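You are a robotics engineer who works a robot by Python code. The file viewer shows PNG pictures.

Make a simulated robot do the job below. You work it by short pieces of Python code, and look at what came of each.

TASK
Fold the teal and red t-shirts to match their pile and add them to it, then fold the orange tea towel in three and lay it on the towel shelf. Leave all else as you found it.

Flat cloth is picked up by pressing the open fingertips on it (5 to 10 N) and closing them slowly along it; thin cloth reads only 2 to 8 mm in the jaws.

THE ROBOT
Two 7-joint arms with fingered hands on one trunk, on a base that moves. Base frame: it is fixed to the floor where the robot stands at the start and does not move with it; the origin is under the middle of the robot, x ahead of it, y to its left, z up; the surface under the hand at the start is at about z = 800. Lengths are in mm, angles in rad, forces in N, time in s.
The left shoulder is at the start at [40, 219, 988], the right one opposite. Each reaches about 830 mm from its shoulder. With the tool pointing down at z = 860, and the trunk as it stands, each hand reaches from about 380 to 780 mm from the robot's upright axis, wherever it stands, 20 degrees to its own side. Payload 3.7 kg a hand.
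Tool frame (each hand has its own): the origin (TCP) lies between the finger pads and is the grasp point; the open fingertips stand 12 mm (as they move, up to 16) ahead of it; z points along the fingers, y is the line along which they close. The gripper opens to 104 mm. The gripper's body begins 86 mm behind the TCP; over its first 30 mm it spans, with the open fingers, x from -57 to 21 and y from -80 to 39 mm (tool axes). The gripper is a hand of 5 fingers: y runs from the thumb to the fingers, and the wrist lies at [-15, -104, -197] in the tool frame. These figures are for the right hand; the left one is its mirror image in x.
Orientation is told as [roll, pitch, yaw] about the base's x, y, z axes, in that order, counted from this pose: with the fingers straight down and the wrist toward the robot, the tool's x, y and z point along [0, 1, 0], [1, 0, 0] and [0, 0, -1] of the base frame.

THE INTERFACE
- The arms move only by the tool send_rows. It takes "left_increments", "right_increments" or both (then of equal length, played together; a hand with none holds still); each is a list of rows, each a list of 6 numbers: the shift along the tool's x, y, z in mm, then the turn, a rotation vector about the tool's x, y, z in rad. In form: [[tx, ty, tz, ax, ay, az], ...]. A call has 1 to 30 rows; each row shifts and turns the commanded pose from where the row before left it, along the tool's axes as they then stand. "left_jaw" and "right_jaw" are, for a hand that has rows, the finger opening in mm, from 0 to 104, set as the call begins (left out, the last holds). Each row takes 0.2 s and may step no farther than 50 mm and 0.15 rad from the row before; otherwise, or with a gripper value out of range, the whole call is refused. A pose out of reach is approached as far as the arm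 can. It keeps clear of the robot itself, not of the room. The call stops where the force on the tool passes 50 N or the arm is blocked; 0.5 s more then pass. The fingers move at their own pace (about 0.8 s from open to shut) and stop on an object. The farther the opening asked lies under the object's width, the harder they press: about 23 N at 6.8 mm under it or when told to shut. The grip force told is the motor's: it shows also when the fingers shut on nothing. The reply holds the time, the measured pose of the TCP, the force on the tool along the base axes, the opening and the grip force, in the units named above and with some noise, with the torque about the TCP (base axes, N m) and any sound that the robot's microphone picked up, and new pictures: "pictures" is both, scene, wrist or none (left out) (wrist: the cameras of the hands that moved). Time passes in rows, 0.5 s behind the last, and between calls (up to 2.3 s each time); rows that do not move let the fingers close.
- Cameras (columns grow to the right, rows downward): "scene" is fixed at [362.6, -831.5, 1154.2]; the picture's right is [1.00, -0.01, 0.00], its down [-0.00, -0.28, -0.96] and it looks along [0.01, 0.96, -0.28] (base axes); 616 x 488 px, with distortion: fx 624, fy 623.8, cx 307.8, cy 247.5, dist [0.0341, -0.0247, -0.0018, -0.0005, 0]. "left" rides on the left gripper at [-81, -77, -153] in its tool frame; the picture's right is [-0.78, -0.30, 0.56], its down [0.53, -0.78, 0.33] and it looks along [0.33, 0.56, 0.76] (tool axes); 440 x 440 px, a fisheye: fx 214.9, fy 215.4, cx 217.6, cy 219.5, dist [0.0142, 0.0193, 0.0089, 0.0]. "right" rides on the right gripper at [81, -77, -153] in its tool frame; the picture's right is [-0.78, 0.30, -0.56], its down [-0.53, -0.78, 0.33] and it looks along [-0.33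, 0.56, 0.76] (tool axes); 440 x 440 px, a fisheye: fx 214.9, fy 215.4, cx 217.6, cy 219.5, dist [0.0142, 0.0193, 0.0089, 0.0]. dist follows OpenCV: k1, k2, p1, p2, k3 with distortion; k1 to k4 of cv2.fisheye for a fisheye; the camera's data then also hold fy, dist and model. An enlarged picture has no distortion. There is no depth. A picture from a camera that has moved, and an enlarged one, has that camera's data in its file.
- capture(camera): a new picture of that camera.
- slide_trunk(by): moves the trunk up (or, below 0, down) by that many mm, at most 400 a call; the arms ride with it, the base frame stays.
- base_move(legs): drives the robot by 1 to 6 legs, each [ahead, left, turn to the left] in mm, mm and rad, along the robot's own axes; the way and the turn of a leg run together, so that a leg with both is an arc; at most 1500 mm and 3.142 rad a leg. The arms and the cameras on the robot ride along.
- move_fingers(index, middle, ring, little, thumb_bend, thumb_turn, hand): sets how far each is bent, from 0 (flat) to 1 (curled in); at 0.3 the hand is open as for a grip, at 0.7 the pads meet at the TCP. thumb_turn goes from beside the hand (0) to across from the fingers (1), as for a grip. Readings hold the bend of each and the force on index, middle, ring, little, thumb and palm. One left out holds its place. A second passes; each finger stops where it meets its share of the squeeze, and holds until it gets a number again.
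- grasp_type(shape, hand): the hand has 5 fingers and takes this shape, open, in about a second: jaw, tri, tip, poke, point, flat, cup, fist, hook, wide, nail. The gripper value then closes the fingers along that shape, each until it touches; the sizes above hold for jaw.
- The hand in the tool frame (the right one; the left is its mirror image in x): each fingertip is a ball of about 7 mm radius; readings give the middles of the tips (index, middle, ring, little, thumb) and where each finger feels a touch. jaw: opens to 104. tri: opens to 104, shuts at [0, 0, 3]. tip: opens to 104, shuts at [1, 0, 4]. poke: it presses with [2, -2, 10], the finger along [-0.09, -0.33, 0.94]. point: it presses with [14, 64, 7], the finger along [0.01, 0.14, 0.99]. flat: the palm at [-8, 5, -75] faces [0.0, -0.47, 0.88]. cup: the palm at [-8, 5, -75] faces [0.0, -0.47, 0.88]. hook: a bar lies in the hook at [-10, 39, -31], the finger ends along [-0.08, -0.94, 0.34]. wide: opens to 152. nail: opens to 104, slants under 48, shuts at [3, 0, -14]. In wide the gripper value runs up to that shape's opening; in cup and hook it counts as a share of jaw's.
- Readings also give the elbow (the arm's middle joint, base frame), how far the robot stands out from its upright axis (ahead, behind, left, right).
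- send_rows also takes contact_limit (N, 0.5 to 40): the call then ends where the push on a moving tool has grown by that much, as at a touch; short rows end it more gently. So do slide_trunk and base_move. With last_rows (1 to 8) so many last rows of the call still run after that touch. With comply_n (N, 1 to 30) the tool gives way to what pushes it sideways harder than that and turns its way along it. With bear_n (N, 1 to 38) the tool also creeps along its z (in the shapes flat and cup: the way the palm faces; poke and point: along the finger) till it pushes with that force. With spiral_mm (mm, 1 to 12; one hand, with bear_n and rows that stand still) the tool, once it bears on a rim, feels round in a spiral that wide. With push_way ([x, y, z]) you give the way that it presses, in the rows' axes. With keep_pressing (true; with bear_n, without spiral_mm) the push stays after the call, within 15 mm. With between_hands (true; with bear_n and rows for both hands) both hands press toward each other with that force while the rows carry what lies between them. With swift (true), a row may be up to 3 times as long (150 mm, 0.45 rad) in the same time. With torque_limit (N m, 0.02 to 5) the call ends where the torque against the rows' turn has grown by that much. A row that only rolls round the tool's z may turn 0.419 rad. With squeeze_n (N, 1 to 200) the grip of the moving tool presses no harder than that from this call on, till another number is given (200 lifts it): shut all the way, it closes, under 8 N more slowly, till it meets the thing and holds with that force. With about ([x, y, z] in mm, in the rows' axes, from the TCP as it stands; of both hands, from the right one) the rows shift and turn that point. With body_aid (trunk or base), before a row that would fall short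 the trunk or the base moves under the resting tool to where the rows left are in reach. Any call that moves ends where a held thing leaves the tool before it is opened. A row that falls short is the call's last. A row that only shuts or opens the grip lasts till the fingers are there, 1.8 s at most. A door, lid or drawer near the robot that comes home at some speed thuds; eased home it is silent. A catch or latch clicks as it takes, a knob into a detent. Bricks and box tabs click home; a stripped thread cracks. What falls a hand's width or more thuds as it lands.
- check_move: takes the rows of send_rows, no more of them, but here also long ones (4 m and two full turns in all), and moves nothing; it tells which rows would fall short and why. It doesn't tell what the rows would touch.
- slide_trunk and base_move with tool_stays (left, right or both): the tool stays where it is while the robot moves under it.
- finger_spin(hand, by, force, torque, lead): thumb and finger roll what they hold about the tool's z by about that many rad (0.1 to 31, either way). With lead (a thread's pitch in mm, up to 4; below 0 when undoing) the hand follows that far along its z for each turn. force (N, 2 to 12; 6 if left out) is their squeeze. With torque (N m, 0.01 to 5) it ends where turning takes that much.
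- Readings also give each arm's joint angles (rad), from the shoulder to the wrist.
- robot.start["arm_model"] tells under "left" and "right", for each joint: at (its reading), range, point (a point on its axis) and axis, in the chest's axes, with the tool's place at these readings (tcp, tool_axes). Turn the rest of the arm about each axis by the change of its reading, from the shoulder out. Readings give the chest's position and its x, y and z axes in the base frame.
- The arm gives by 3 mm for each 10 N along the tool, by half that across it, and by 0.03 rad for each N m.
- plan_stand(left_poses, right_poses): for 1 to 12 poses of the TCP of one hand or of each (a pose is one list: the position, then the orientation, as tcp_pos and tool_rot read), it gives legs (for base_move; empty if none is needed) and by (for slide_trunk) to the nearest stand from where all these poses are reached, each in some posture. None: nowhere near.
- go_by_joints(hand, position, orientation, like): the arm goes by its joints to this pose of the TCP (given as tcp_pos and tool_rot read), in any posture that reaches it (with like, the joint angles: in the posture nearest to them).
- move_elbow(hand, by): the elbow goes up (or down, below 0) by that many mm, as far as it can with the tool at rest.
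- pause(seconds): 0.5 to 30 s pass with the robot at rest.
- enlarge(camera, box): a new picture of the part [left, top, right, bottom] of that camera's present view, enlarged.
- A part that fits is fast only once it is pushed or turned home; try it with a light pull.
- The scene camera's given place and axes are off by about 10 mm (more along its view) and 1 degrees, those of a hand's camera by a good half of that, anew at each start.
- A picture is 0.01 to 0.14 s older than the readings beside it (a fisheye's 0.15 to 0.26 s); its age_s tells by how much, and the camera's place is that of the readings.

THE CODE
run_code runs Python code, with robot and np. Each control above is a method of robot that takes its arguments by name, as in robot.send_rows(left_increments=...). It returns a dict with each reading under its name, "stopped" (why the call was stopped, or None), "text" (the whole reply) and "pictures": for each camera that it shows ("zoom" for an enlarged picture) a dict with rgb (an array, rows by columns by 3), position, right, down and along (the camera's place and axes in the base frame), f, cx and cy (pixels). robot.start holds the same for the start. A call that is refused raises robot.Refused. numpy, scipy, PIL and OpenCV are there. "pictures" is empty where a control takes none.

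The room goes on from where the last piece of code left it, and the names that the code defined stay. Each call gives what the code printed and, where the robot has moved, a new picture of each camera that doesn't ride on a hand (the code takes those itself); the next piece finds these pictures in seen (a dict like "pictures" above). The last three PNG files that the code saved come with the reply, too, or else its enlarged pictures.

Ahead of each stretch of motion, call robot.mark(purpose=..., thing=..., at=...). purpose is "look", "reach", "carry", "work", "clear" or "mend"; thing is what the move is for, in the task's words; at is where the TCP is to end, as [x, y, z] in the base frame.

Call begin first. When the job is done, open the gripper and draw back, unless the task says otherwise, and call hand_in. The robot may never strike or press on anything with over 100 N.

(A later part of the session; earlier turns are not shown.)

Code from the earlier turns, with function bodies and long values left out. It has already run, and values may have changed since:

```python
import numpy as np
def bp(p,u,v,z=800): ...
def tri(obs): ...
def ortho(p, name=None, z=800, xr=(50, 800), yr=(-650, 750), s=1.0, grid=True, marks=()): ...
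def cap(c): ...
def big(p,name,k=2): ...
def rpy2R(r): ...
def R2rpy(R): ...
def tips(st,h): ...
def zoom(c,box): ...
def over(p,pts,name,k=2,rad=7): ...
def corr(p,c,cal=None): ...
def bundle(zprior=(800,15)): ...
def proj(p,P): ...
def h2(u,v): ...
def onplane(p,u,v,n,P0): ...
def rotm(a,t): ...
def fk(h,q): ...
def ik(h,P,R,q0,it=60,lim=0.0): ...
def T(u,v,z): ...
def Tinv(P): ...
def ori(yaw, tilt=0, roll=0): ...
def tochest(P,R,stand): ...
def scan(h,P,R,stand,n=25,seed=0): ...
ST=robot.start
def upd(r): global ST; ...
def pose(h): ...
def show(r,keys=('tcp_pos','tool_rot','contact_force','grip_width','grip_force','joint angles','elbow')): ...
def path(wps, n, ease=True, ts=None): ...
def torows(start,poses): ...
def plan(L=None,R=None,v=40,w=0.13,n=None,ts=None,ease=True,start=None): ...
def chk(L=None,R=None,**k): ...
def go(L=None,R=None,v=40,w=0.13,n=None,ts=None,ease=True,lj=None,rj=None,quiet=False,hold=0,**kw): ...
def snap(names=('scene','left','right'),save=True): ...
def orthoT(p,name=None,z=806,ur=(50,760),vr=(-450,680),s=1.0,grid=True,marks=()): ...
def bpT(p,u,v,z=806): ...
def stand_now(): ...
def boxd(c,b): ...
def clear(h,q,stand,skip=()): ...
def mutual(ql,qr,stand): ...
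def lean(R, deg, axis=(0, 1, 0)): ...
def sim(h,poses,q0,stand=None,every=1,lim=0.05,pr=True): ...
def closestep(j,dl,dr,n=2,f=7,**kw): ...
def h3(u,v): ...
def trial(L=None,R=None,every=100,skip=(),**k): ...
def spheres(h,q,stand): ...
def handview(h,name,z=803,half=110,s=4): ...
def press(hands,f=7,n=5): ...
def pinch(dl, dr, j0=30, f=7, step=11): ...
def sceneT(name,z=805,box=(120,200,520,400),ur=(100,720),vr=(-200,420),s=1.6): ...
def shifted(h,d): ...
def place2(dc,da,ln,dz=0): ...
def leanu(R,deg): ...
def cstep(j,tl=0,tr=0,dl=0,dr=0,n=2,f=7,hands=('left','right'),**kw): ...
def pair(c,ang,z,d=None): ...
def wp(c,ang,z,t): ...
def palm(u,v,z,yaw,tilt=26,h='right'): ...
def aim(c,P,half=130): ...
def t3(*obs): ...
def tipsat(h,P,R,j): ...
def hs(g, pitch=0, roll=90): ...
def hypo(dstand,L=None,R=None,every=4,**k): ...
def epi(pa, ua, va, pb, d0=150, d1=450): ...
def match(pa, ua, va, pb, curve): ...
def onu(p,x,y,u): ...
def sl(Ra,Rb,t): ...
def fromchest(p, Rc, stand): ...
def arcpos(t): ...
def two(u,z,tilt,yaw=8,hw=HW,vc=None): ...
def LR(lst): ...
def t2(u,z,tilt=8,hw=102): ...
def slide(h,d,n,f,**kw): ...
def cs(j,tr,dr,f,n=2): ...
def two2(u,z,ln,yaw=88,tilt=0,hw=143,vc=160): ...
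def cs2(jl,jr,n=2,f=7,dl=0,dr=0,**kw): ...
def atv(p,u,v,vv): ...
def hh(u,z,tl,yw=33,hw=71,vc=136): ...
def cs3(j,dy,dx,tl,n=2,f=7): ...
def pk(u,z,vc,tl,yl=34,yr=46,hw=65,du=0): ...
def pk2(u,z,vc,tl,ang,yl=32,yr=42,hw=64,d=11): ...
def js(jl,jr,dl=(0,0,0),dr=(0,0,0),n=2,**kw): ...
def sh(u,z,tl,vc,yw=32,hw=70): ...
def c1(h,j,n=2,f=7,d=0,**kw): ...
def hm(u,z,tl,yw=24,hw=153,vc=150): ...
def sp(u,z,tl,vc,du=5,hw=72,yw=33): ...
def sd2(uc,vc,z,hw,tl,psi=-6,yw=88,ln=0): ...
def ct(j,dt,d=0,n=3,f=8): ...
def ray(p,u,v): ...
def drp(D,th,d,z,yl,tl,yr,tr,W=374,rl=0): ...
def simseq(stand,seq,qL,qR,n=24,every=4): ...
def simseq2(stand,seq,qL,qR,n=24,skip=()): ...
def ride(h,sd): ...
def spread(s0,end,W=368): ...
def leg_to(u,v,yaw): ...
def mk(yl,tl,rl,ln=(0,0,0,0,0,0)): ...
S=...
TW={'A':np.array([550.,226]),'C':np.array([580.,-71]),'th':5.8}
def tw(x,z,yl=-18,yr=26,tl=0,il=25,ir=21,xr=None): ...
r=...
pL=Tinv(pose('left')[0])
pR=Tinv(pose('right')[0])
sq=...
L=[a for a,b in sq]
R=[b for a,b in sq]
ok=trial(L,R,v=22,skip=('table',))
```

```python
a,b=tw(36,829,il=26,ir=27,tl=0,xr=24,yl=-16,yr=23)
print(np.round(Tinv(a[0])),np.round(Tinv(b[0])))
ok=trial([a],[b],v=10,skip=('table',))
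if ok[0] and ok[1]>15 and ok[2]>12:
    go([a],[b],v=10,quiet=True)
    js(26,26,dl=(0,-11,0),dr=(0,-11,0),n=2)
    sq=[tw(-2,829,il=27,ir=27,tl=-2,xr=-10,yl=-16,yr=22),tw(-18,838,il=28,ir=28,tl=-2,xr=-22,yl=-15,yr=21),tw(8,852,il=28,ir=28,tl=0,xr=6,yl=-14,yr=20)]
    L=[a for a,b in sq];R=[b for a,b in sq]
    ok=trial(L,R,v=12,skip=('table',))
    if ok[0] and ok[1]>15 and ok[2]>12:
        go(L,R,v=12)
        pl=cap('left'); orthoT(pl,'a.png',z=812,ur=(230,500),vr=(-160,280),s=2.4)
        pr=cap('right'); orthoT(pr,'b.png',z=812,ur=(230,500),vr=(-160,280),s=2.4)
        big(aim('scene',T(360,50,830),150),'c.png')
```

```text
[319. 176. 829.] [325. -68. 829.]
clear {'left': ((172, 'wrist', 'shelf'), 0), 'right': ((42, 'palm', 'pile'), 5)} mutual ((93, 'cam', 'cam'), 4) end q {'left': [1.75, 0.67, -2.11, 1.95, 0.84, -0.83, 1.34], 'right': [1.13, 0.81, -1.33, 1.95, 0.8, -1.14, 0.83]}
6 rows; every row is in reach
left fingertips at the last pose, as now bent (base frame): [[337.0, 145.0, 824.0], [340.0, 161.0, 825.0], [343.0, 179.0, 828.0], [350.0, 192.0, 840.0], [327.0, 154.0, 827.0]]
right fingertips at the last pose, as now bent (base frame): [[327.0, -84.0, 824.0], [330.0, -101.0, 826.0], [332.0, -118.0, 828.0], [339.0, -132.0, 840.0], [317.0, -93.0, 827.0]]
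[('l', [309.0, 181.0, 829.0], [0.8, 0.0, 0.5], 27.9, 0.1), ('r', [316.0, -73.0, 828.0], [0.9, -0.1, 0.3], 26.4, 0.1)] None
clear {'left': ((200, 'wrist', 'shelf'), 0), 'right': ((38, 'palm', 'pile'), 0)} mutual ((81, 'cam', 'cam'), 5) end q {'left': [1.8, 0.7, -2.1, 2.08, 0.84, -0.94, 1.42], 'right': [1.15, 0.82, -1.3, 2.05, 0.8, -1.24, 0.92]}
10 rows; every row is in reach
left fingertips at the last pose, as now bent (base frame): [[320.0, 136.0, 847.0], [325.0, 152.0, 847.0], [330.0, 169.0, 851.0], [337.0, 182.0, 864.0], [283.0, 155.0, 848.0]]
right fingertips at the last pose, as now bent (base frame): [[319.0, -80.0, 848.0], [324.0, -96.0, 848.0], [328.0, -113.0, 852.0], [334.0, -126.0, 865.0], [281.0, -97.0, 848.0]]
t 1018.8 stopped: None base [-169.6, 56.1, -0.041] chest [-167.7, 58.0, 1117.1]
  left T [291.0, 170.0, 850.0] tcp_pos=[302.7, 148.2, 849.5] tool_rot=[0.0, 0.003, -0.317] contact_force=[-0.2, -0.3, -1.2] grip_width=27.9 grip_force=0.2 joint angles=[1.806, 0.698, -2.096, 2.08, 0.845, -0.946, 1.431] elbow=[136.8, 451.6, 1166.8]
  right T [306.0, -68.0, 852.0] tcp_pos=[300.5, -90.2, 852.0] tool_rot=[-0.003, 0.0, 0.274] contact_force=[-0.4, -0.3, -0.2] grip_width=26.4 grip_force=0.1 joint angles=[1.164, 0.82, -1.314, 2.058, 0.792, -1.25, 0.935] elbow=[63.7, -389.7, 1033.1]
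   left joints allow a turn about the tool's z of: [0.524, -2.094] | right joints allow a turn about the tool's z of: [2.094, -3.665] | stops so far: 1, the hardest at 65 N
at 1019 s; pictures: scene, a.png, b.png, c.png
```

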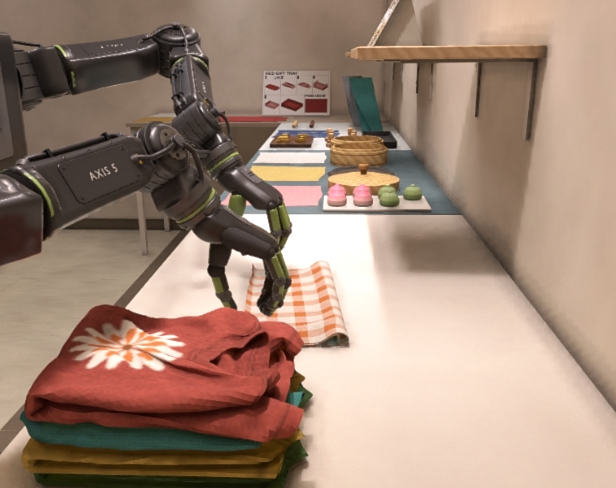

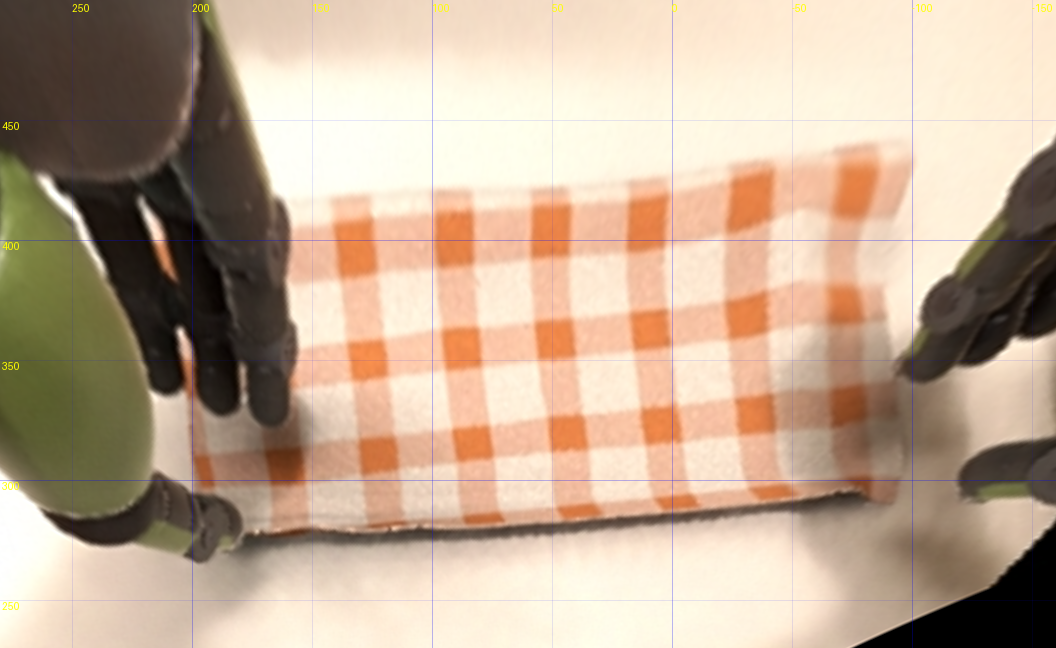

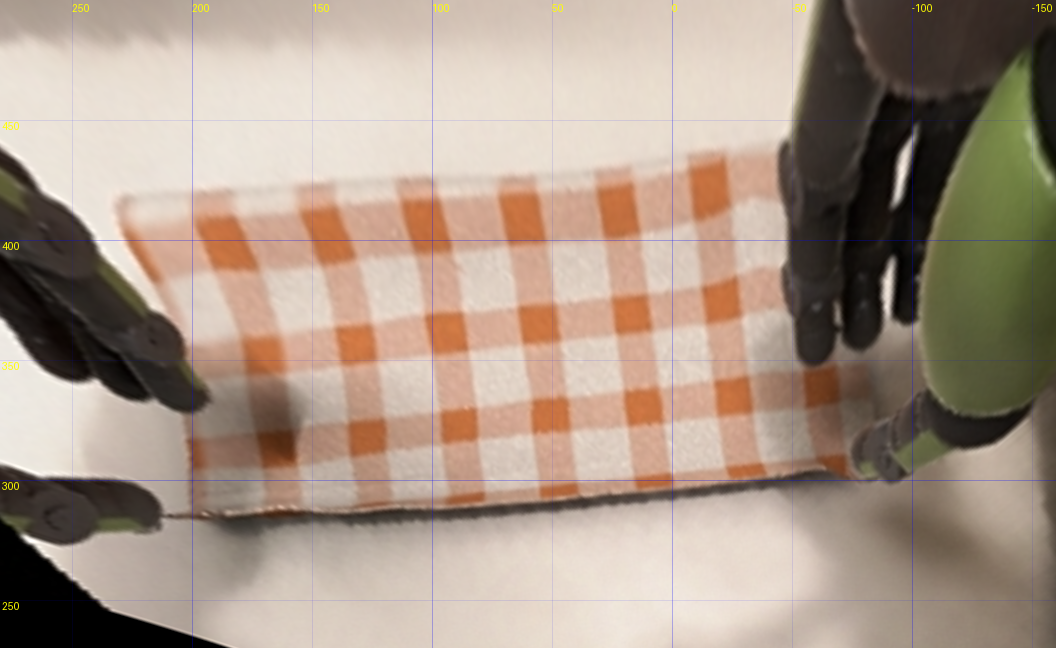

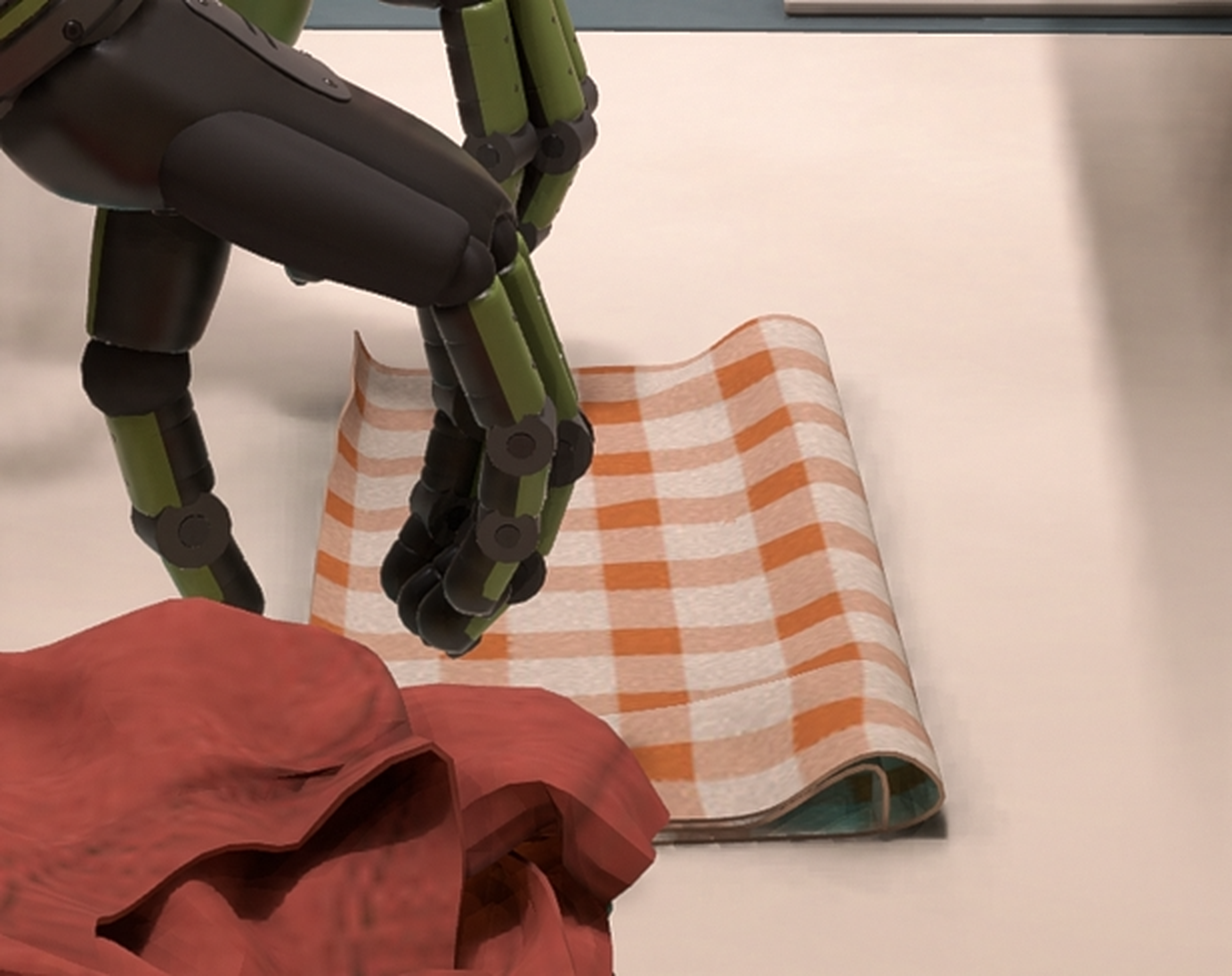

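```python
p=S['right']
def onz(p,x,y,z):
    d=ray(p,x/2-0.25,y/2-0.25); o=np.array(p['position']); return Tinv(o+d*(z-o[2])/d[2])
b0=np.array([-125.7,144]); a=np.radians(-24); Rm=np.array([[np.cos(a),np.sin(a)],[-np.sin(a),np.cos(a)]])
for z in (150,250,320):
    print(z,[np.round(Rm@(onz(p,x,y,z)[:2]-b0)).tolist() for x,y in ((0,462),(100,452),(190,458),(250,495),(268,540),(255,610),(205,680),(100,755),(0,803))])
big(p,'a.png')
print(ST['stands out'])
```

```text
150 [[-112.0, 283.0], [-3.0, 284.0], [132.0, 241.0], [236.0, 102.0], [257.0, -40.0], [209.0, -197.0], [115.0, -281.0], [-12.0, -297.0], [-96.0, -278.0]]
250 [[-66.0, 242.0], [30.0, 243.0], [148.0, 205.0], [241.0, 83.0], [259.0, -42.0], [216.0, -180.0], [134.0, -254.0], [22.0, -268.0], [-52.0, -251.0]]
320 [[-33.0, 214.0], [53.0, 214.0], [160.0, 180.0], [243.0, 69.0], [260.0, -43.0], [221.0, -168.0], [147.0, -235.0], [46.0, -248.0], [-21.0, -233.0]]
[539.0, 371.0, 484.0, 507.0]
at 1019 s; pictures: a.png
```

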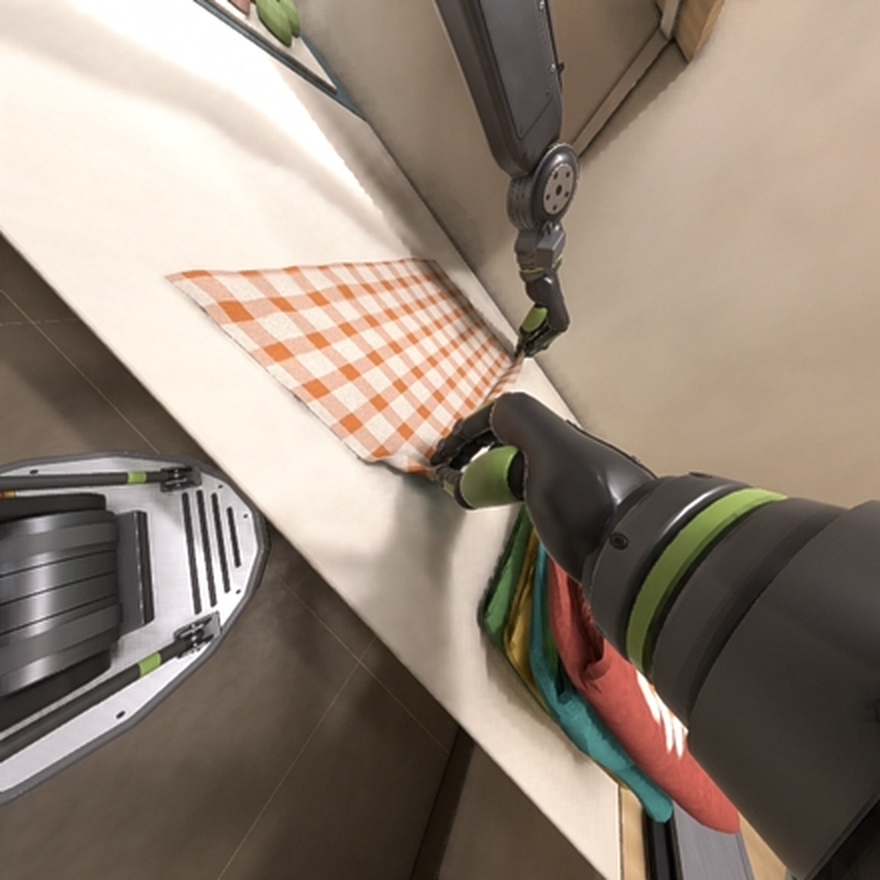

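```python
robot.mark(purpose='reach',thing='orange tea towel',at=[float(x) for x in T(288,166,816)])
L=[(T(288,167,830),ori(-7,8))];R=[(T(313,-58,830),ori(15,8))]
ok=trial(L,R,v=10,skip=('table',))
if ok[0] and ok[1]>15 and ok[2]>12:
    go(L,R,v=10,lj=35,rj=35,quiet=True)
    handview('left','a.png',z=808,half=55,s=7)
    handview('right','b.png',z=808,half=55,s=7)
```

```text
clear {'left': ((211, 'knuckle', 'shelf'), 0), 'right': ((48, 'palm', 'pile'), 3)} mutual ((55, 'cam', 'cam'), 3) end q {'left': [1.67, 0.68, -2.09, 2.15, 0.51, -1.12, 1.73], 'right': [1.05, 0.81, -1.34, 2.09, 0.5, -1.22, 1.12]}
4 rows; every row is in reach
left fingertips at the last pose, as now bent (base frame): [[318.0, 135.0, 830.0], [322.0, 152.0, 830.0], [325.0, 169.0, 834.0], [328.0, 184.0, 847.0], [280.0, 149.0, 826.0]]
right fingertips at the last pose, as now bent (base frame): [[328.0, -72.0, 828.0], [331.0, -89.0, 828.0], [334.0, -106.0, 832.0], [336.0, -119.0, 846.0], [289.0, -86.0, 824.0]]
at 1020 s; pictures: scene, a.png, b.png
```

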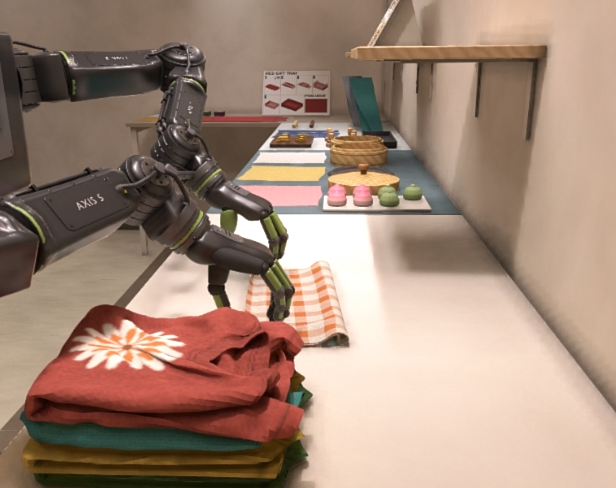

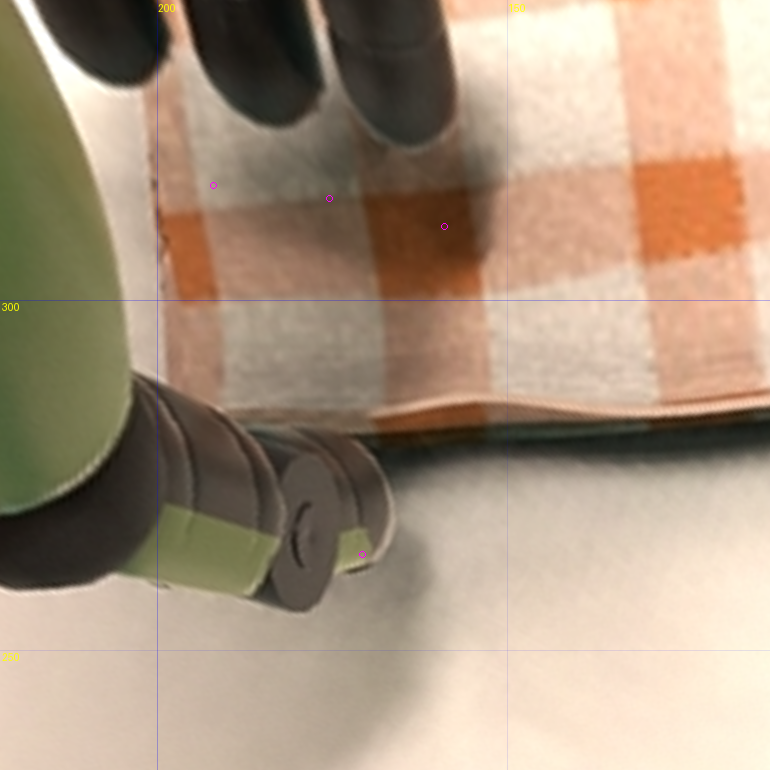

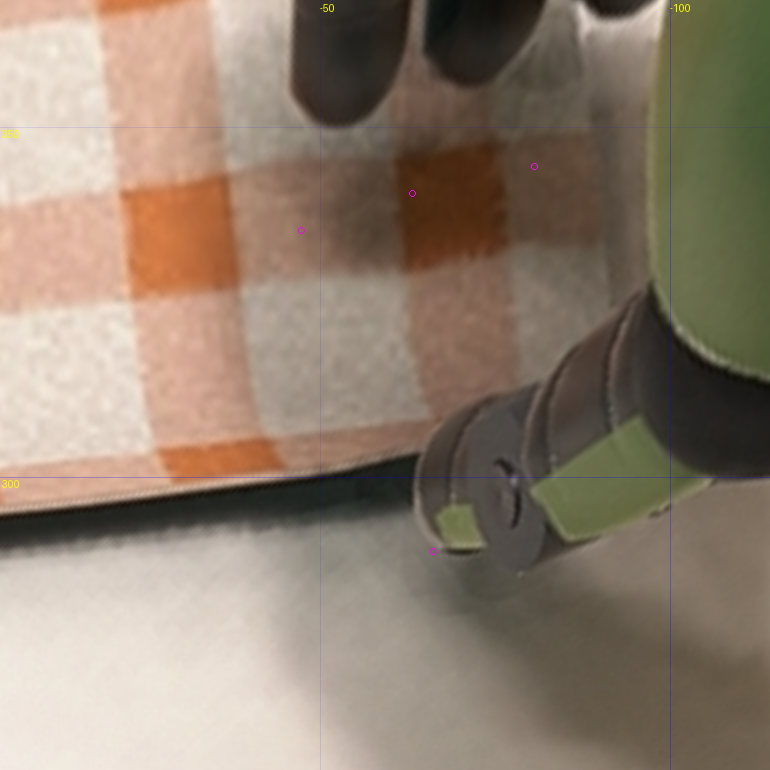

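```python
go([(T(291,167,817),ori(-7,8))],[(T(317,-57,817),ori(15,8))],v=8,quiet=True)
cs2(35,35,n=3,f=7,squeeze_n=18)
cs2(26,26,dl=4,dr=4); cs2(18,18,dl=4,dr=4)
big(aim('left',pose('right')[0],35),'a.png')
big(aim('right',pose('left')[0],35),'b.png')
```

```text
35 35 [('l', 8.1, 36.4, 0.1, [808.7, 808.9, 802.8]), ('r', 6.9, 36.4, 0.1, [807.4, 807.4, 801.7])] None
26 26 [('l', -0.1, 24.3, 0.1, [806.0, 805.3, 808.2]), ('r', 0.8, 23.5, 8.0, [803.8, 804.8, 806.5])] None
18 18 [('l', 0.0, 16.2, 17.0, [807.5, 806.5, 808.1]), ('r', 7.2, 18.4, 0.0, [807.7, 808.0, 804.3])] stopped in row 2 (right hand): the held thing left the tool; the commanded pose is now the measured one
at 1025 s; pictures: scene, a.png, b.png
```

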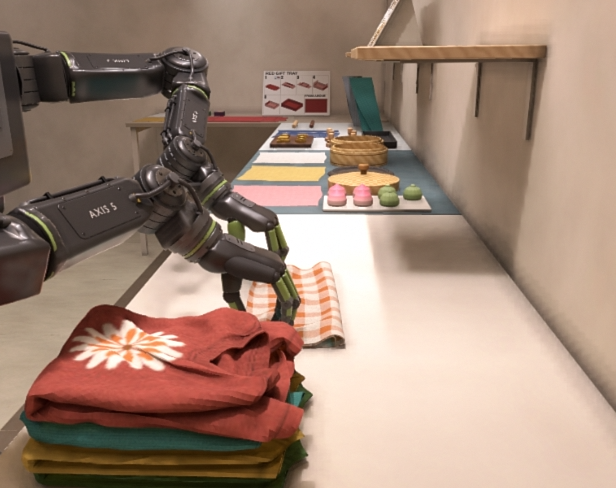

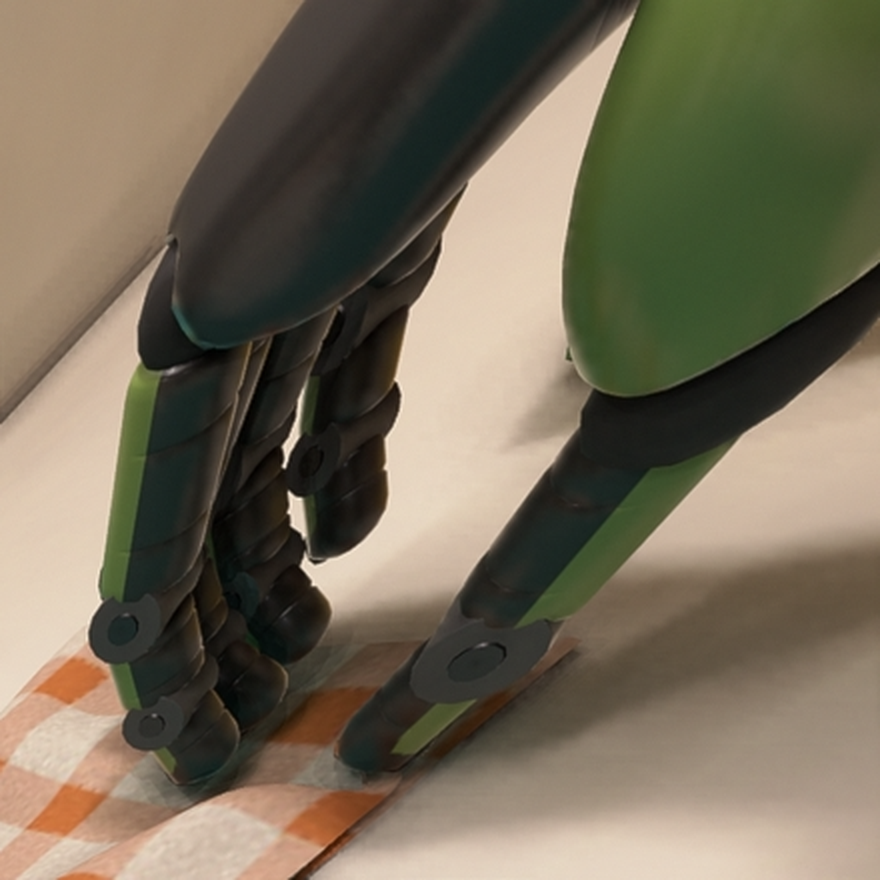

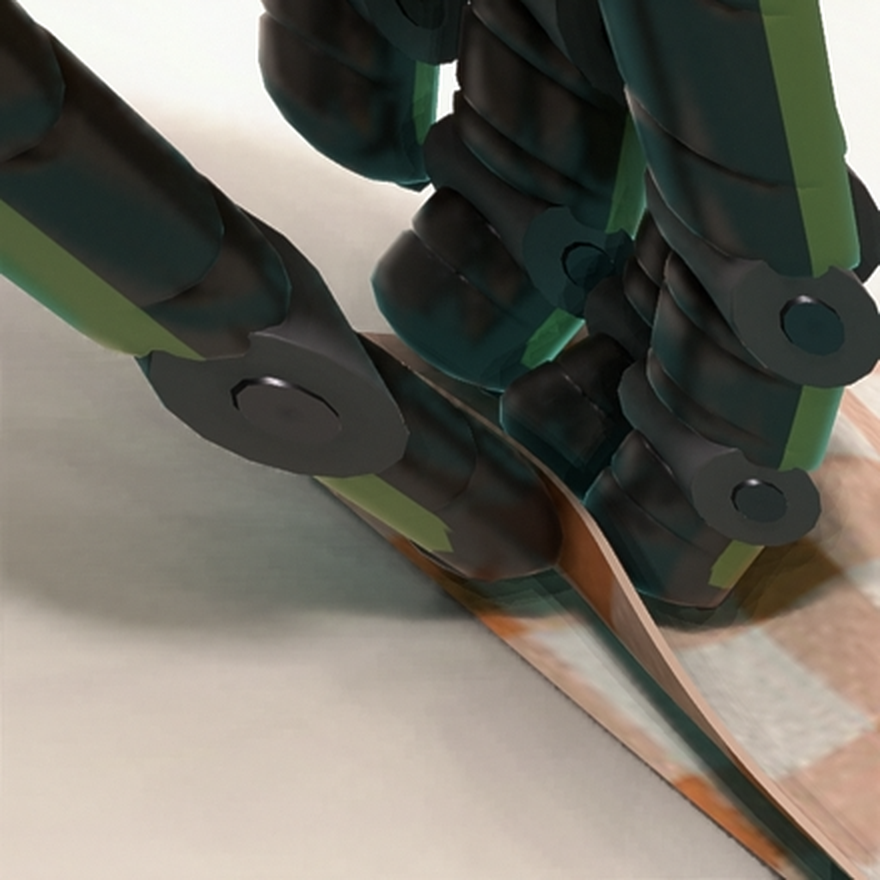

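```python
pL=Tinv(pose('left')[0]);pR=Tinv(pose('right')[0]);print(pL,pR)
robot.mark(purpose='mend',thing='orange tea towel',at=[float(x) for x in T(400,178,845)])
L=[(T(pL[0]-10,pL[1]+1,822),ori(-7,6)),(T(pL[0]-28,pL[1]+2,828),ori(-7,4)),(T(pL[0]-15,pL[1]+2,852),ori(-8,3)),(T(350,174,862),ori(-9,1)),(T(402,178,848),ori(-9,-2))]
R=[(T(pR[0]-4,pR[1],824),ori(15,7)),(T(pR[0]-10,pR[1],834),ori(15,5)),(T(pR[0]+2,pR[1],854),ori(16,3)),(T(375,-52,862),ori(17,1)),(T(425,-48,848),ori(17,-2))]
ok=trial(L,R,v=14,ts=[0,1,2,3,4.5,6],skip=('table',))
if ok[0] and ok[1]>15 and ok[2]>12:
    go(L,R,v=14,ts=[0,1,2,3,4.5,6],lj=40,rj=40)
    pl=cap('left'); orthoT(pl,'a.png',z=810,ur=(230,500),vr=(-160,280),s=2.4)
    pr=cap('right'); orthoT(pr,'b.png',z=810,ur=(230,500),vr=(-160,280),s=2.4)
    big(aim('scene',T(370,50,830),150),'c.png')
```

```text
[295.75774276 165.37290466 813.8       ] [325.46181733 -53.52770739 816.4       ]
clear {'left': ((106, 'wrist', 'shelf'), 26), 'right': ((43, 'fore', 'pile'), 0)} mutual ((50, 'cam', 'cam'), 3) end q {'left': [1.75, 0.52, -2.06, 1.59, 1.13, -0.82, 1.15], 'right': [1.24, 0.56, -1.29, 1.5, 0.9, -1.16, 0.7]}
27 rows; every row is in reach
left fingertips at the last pose, as now bent (base frame): [[429.0, 138.0, 843.0], [433.0, 155.0, 843.0], [437.0, 171.0, 847.0], [443.0, 185.0, 859.0], [402.0, 151.0, 845.0]]
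right fingertips at the last pose, as now bent (base frame): [[434.0, -72.0, 838.0], [437.0, -88.0, 838.0], [442.0, -105.0, 841.0], [447.0, -119.0, 855.0], [402.0, -85.0, 841.0]]
t 1031.9 stopped: None base [-169.5, 56.1, -0.041] chest [-165.2, 57.4, 1119.8]
  left T [403.0, 178.0, 847.0] tcp_pos=[415.0, 147.4, 847.4] tool_rot=[-0.003, 0.036, -0.231] contact_force=[-0.7, -0.4, 0.1] grip_width=40.9 grip_force=0.1 joint angles=[1.738, 0.536, -2.044, 1.592, 1.117, -0.826, 1.141] elbow=[165.8, 407.1, 1159.5]
  right T [425.0, -50.0, 844.0] tcp_pos=[420.0, -80.9, 844.2] tool_rot=[-0.002, 0.04, 0.223] contact_force=[-0.4, -0.3, -0.9] grip_width=38.9 grip_force=0.1 joint angles=[1.229, 0.553, -1.29, 1.504, 0.897, -1.161, 0.696] elbow=[121.0, -326.9, 1033.9]
   left joints allow a turn about the tool's z of: [1.745, -2.094] | right joints allow a turn about the tool's z of: [1.92, -1.571] | stops so far: 1, the hardest at 65 N
at 1032 s; pictures: scene, a.png, b.png, c.png
```

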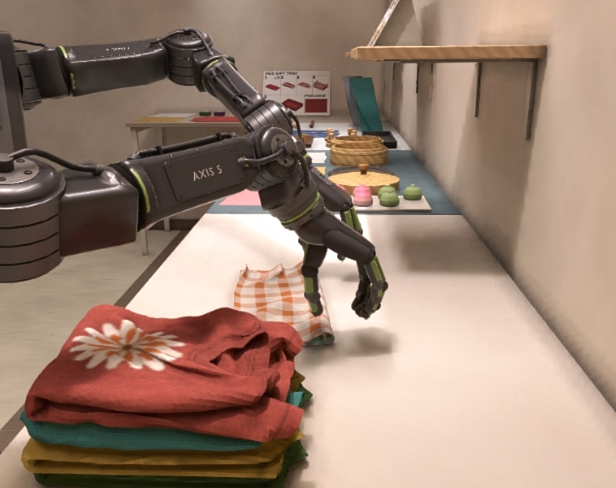

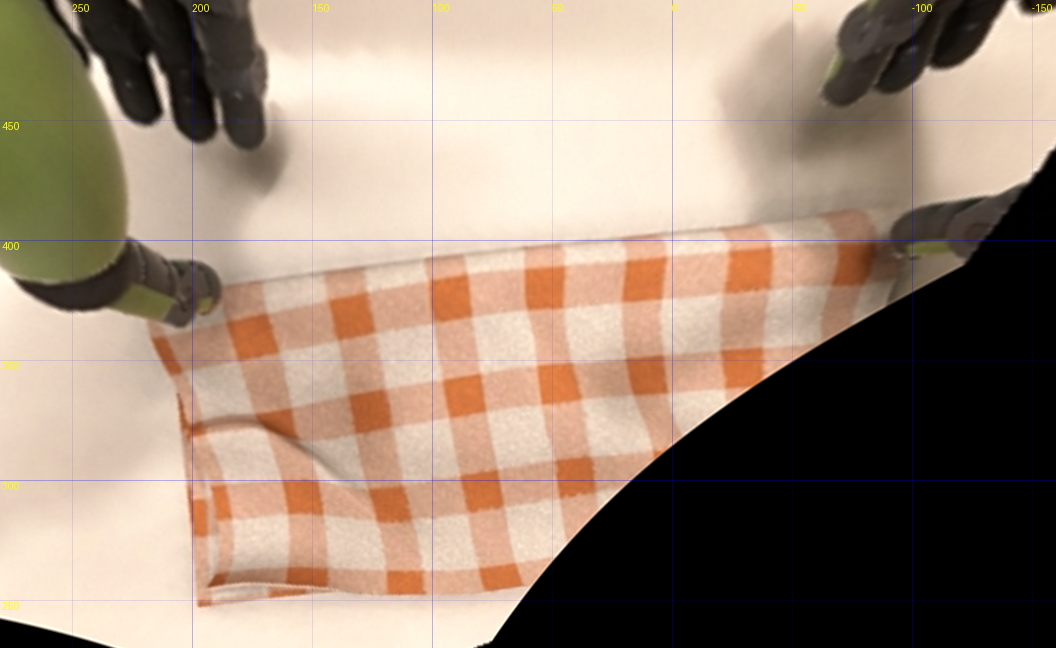

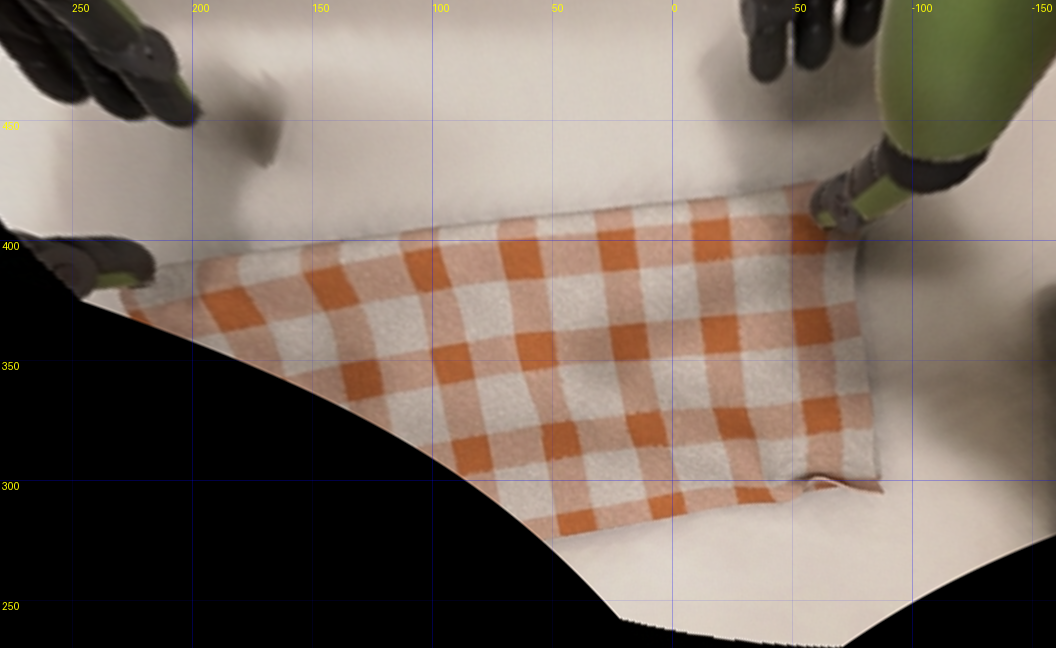

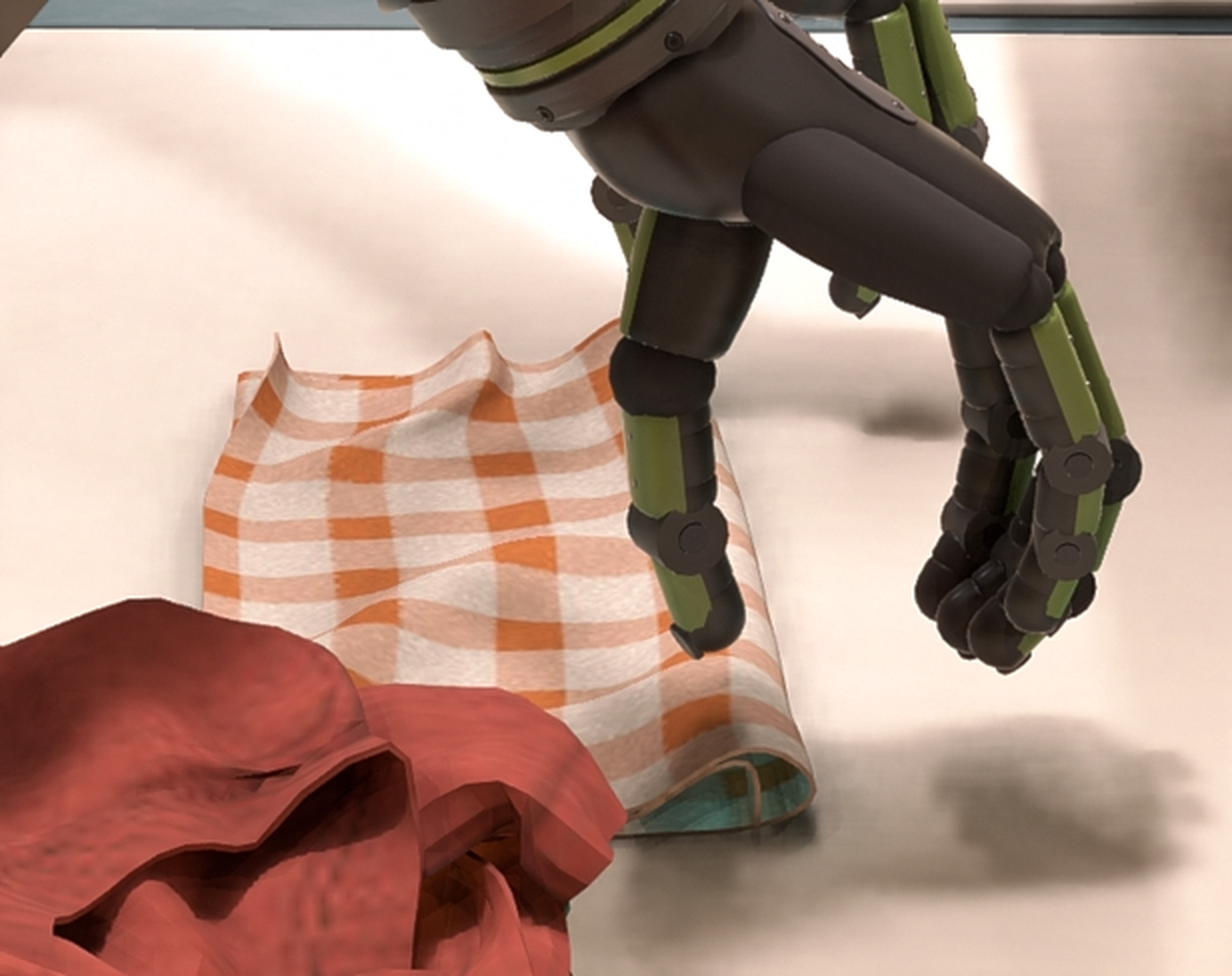

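```python
L=[(T(362,171,836),ori(-4,-3))];R=[(T(404,-47,836),ori(18,-3))]
ok=trial(L,R,v=14,skip=('table',))
if ok[0] and ok[1]>15 and ok[2]>12:
    go(L,R,v=14,quiet=True)
    handview('left','a.png',z=814,half=55,s=7)
    handview('right','b.png',z=814,half=55,s=7)
```

```text
clear {'left': ((109, 'wrist', 'shelf'), 0), 'right': ((57, 'elbow', 'pile'), 3)} mutual ((40, 'cam', 'cam'), 4) end q {'left': [1.73, 0.55, -2.06, 1.75, 1.0, -0.94, 1.38], 'right': [1.2, 0.58, -1.3, 1.58, 0.88, -1.17, 0.73]}
5 rows; every row is in reach
left fingertips at the last pose, as now bent (base frame): [[400.0, 134.0, 831.0], [402.0, 151.0, 831.0], [406.0, 168.0, 834.0], [410.0, 182.0, 847.0], [346.0, 148.0, 834.0]]
right fingertips at the last pose, as now bent (base frame): [[424.0, -65.0, 829.0], [428.0, -81.0, 829.0], [433.0, -98.0, 832.0], [438.0, -112.0, 846.0], [372.0, -84.0, 833.0]]
at 1033 s; pictures: scene, a.png, b.png
```

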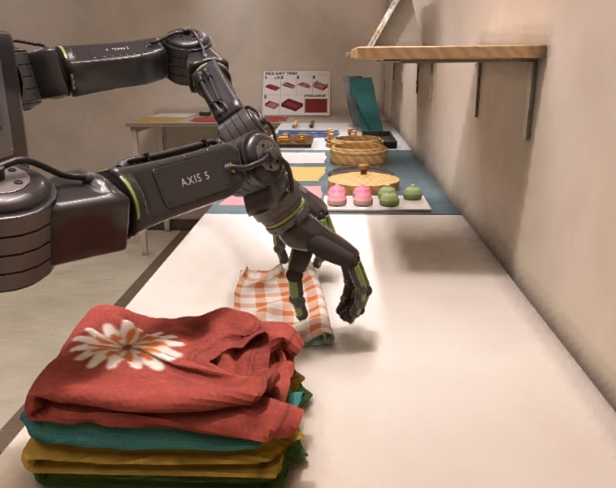

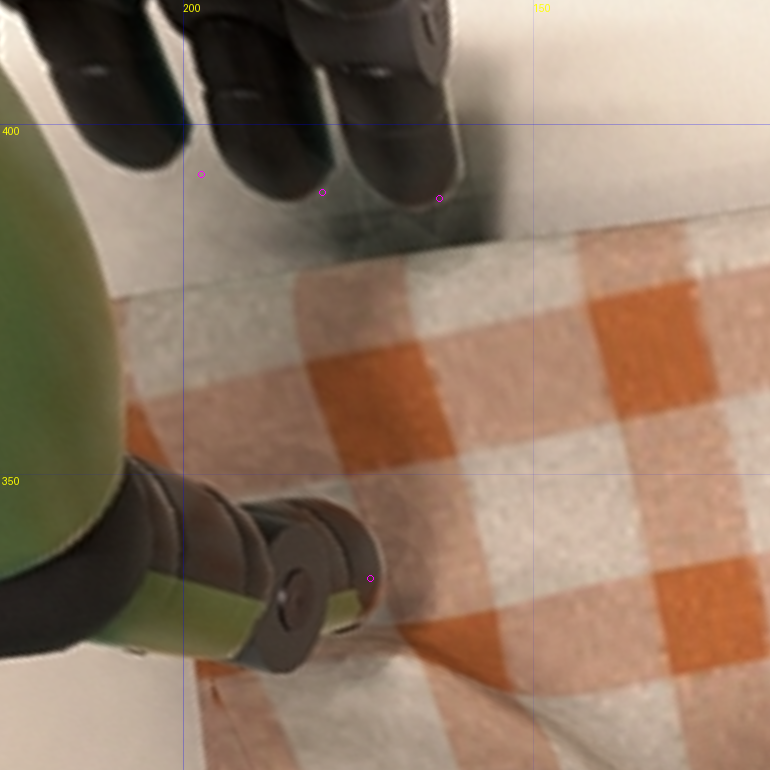

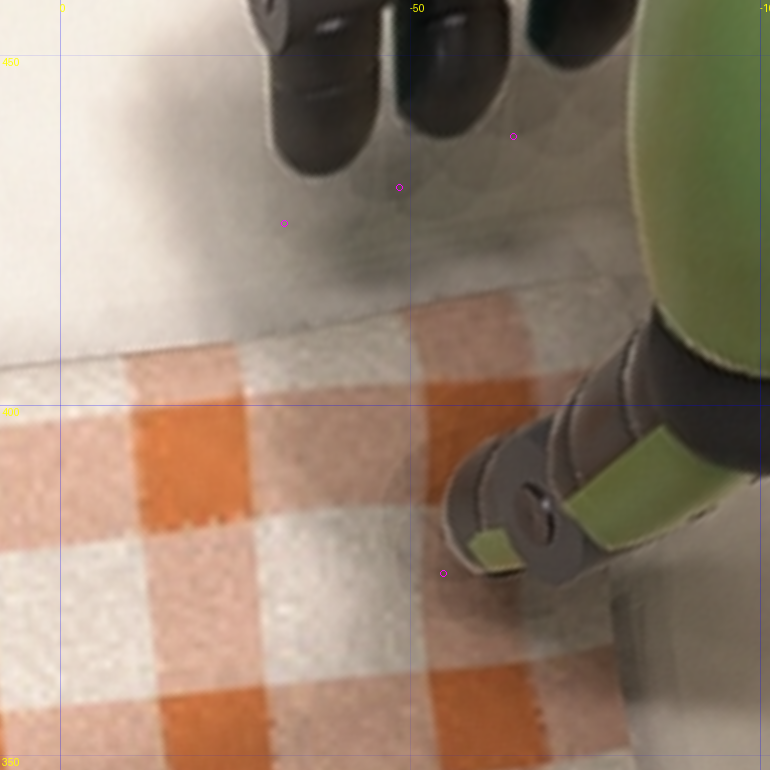

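```python
go([(T(365,172,816),ori(-4,-3))],[(T(400,-48,816),ori(18,-3))],v=8,quiet=True)
cs2(40,40,n=3,f=7,squeeze_n=20)
for j in (33,26):
    r=cs2(j,j,dl=-3,dr=-3,f=7)
big(aim('scene',T(390,0,825),90),'c.png')
big(aim('left',pose('right')[0],35),'a.png')
big(aim('right',pose('left')[0],35),'b.png')
```

```text
40 40 [('l', 8.2, 40.9, 0.0, [800.4, 800.0, 803.9]), ('r', 6.3, 39.2, 0.0, [800.6, 800.4, 804.0])] None
33 33 [('l', 2.6, 24.0, 4.5, [800.9, 801.5, 805.3]), ('r', 4.3, 24.2, 5.8, [801.1, 801.0, 806.0])] None
26 26 [('l', 8.0, 26.6, 0.0, [801.9, 801.1, 803.6]), ('r', 8.2, 26.5, 0.1, [801.6, 800.5, 803.4])] None
at 1038 s; pictures: scene, c.png, a.png, b.png
```

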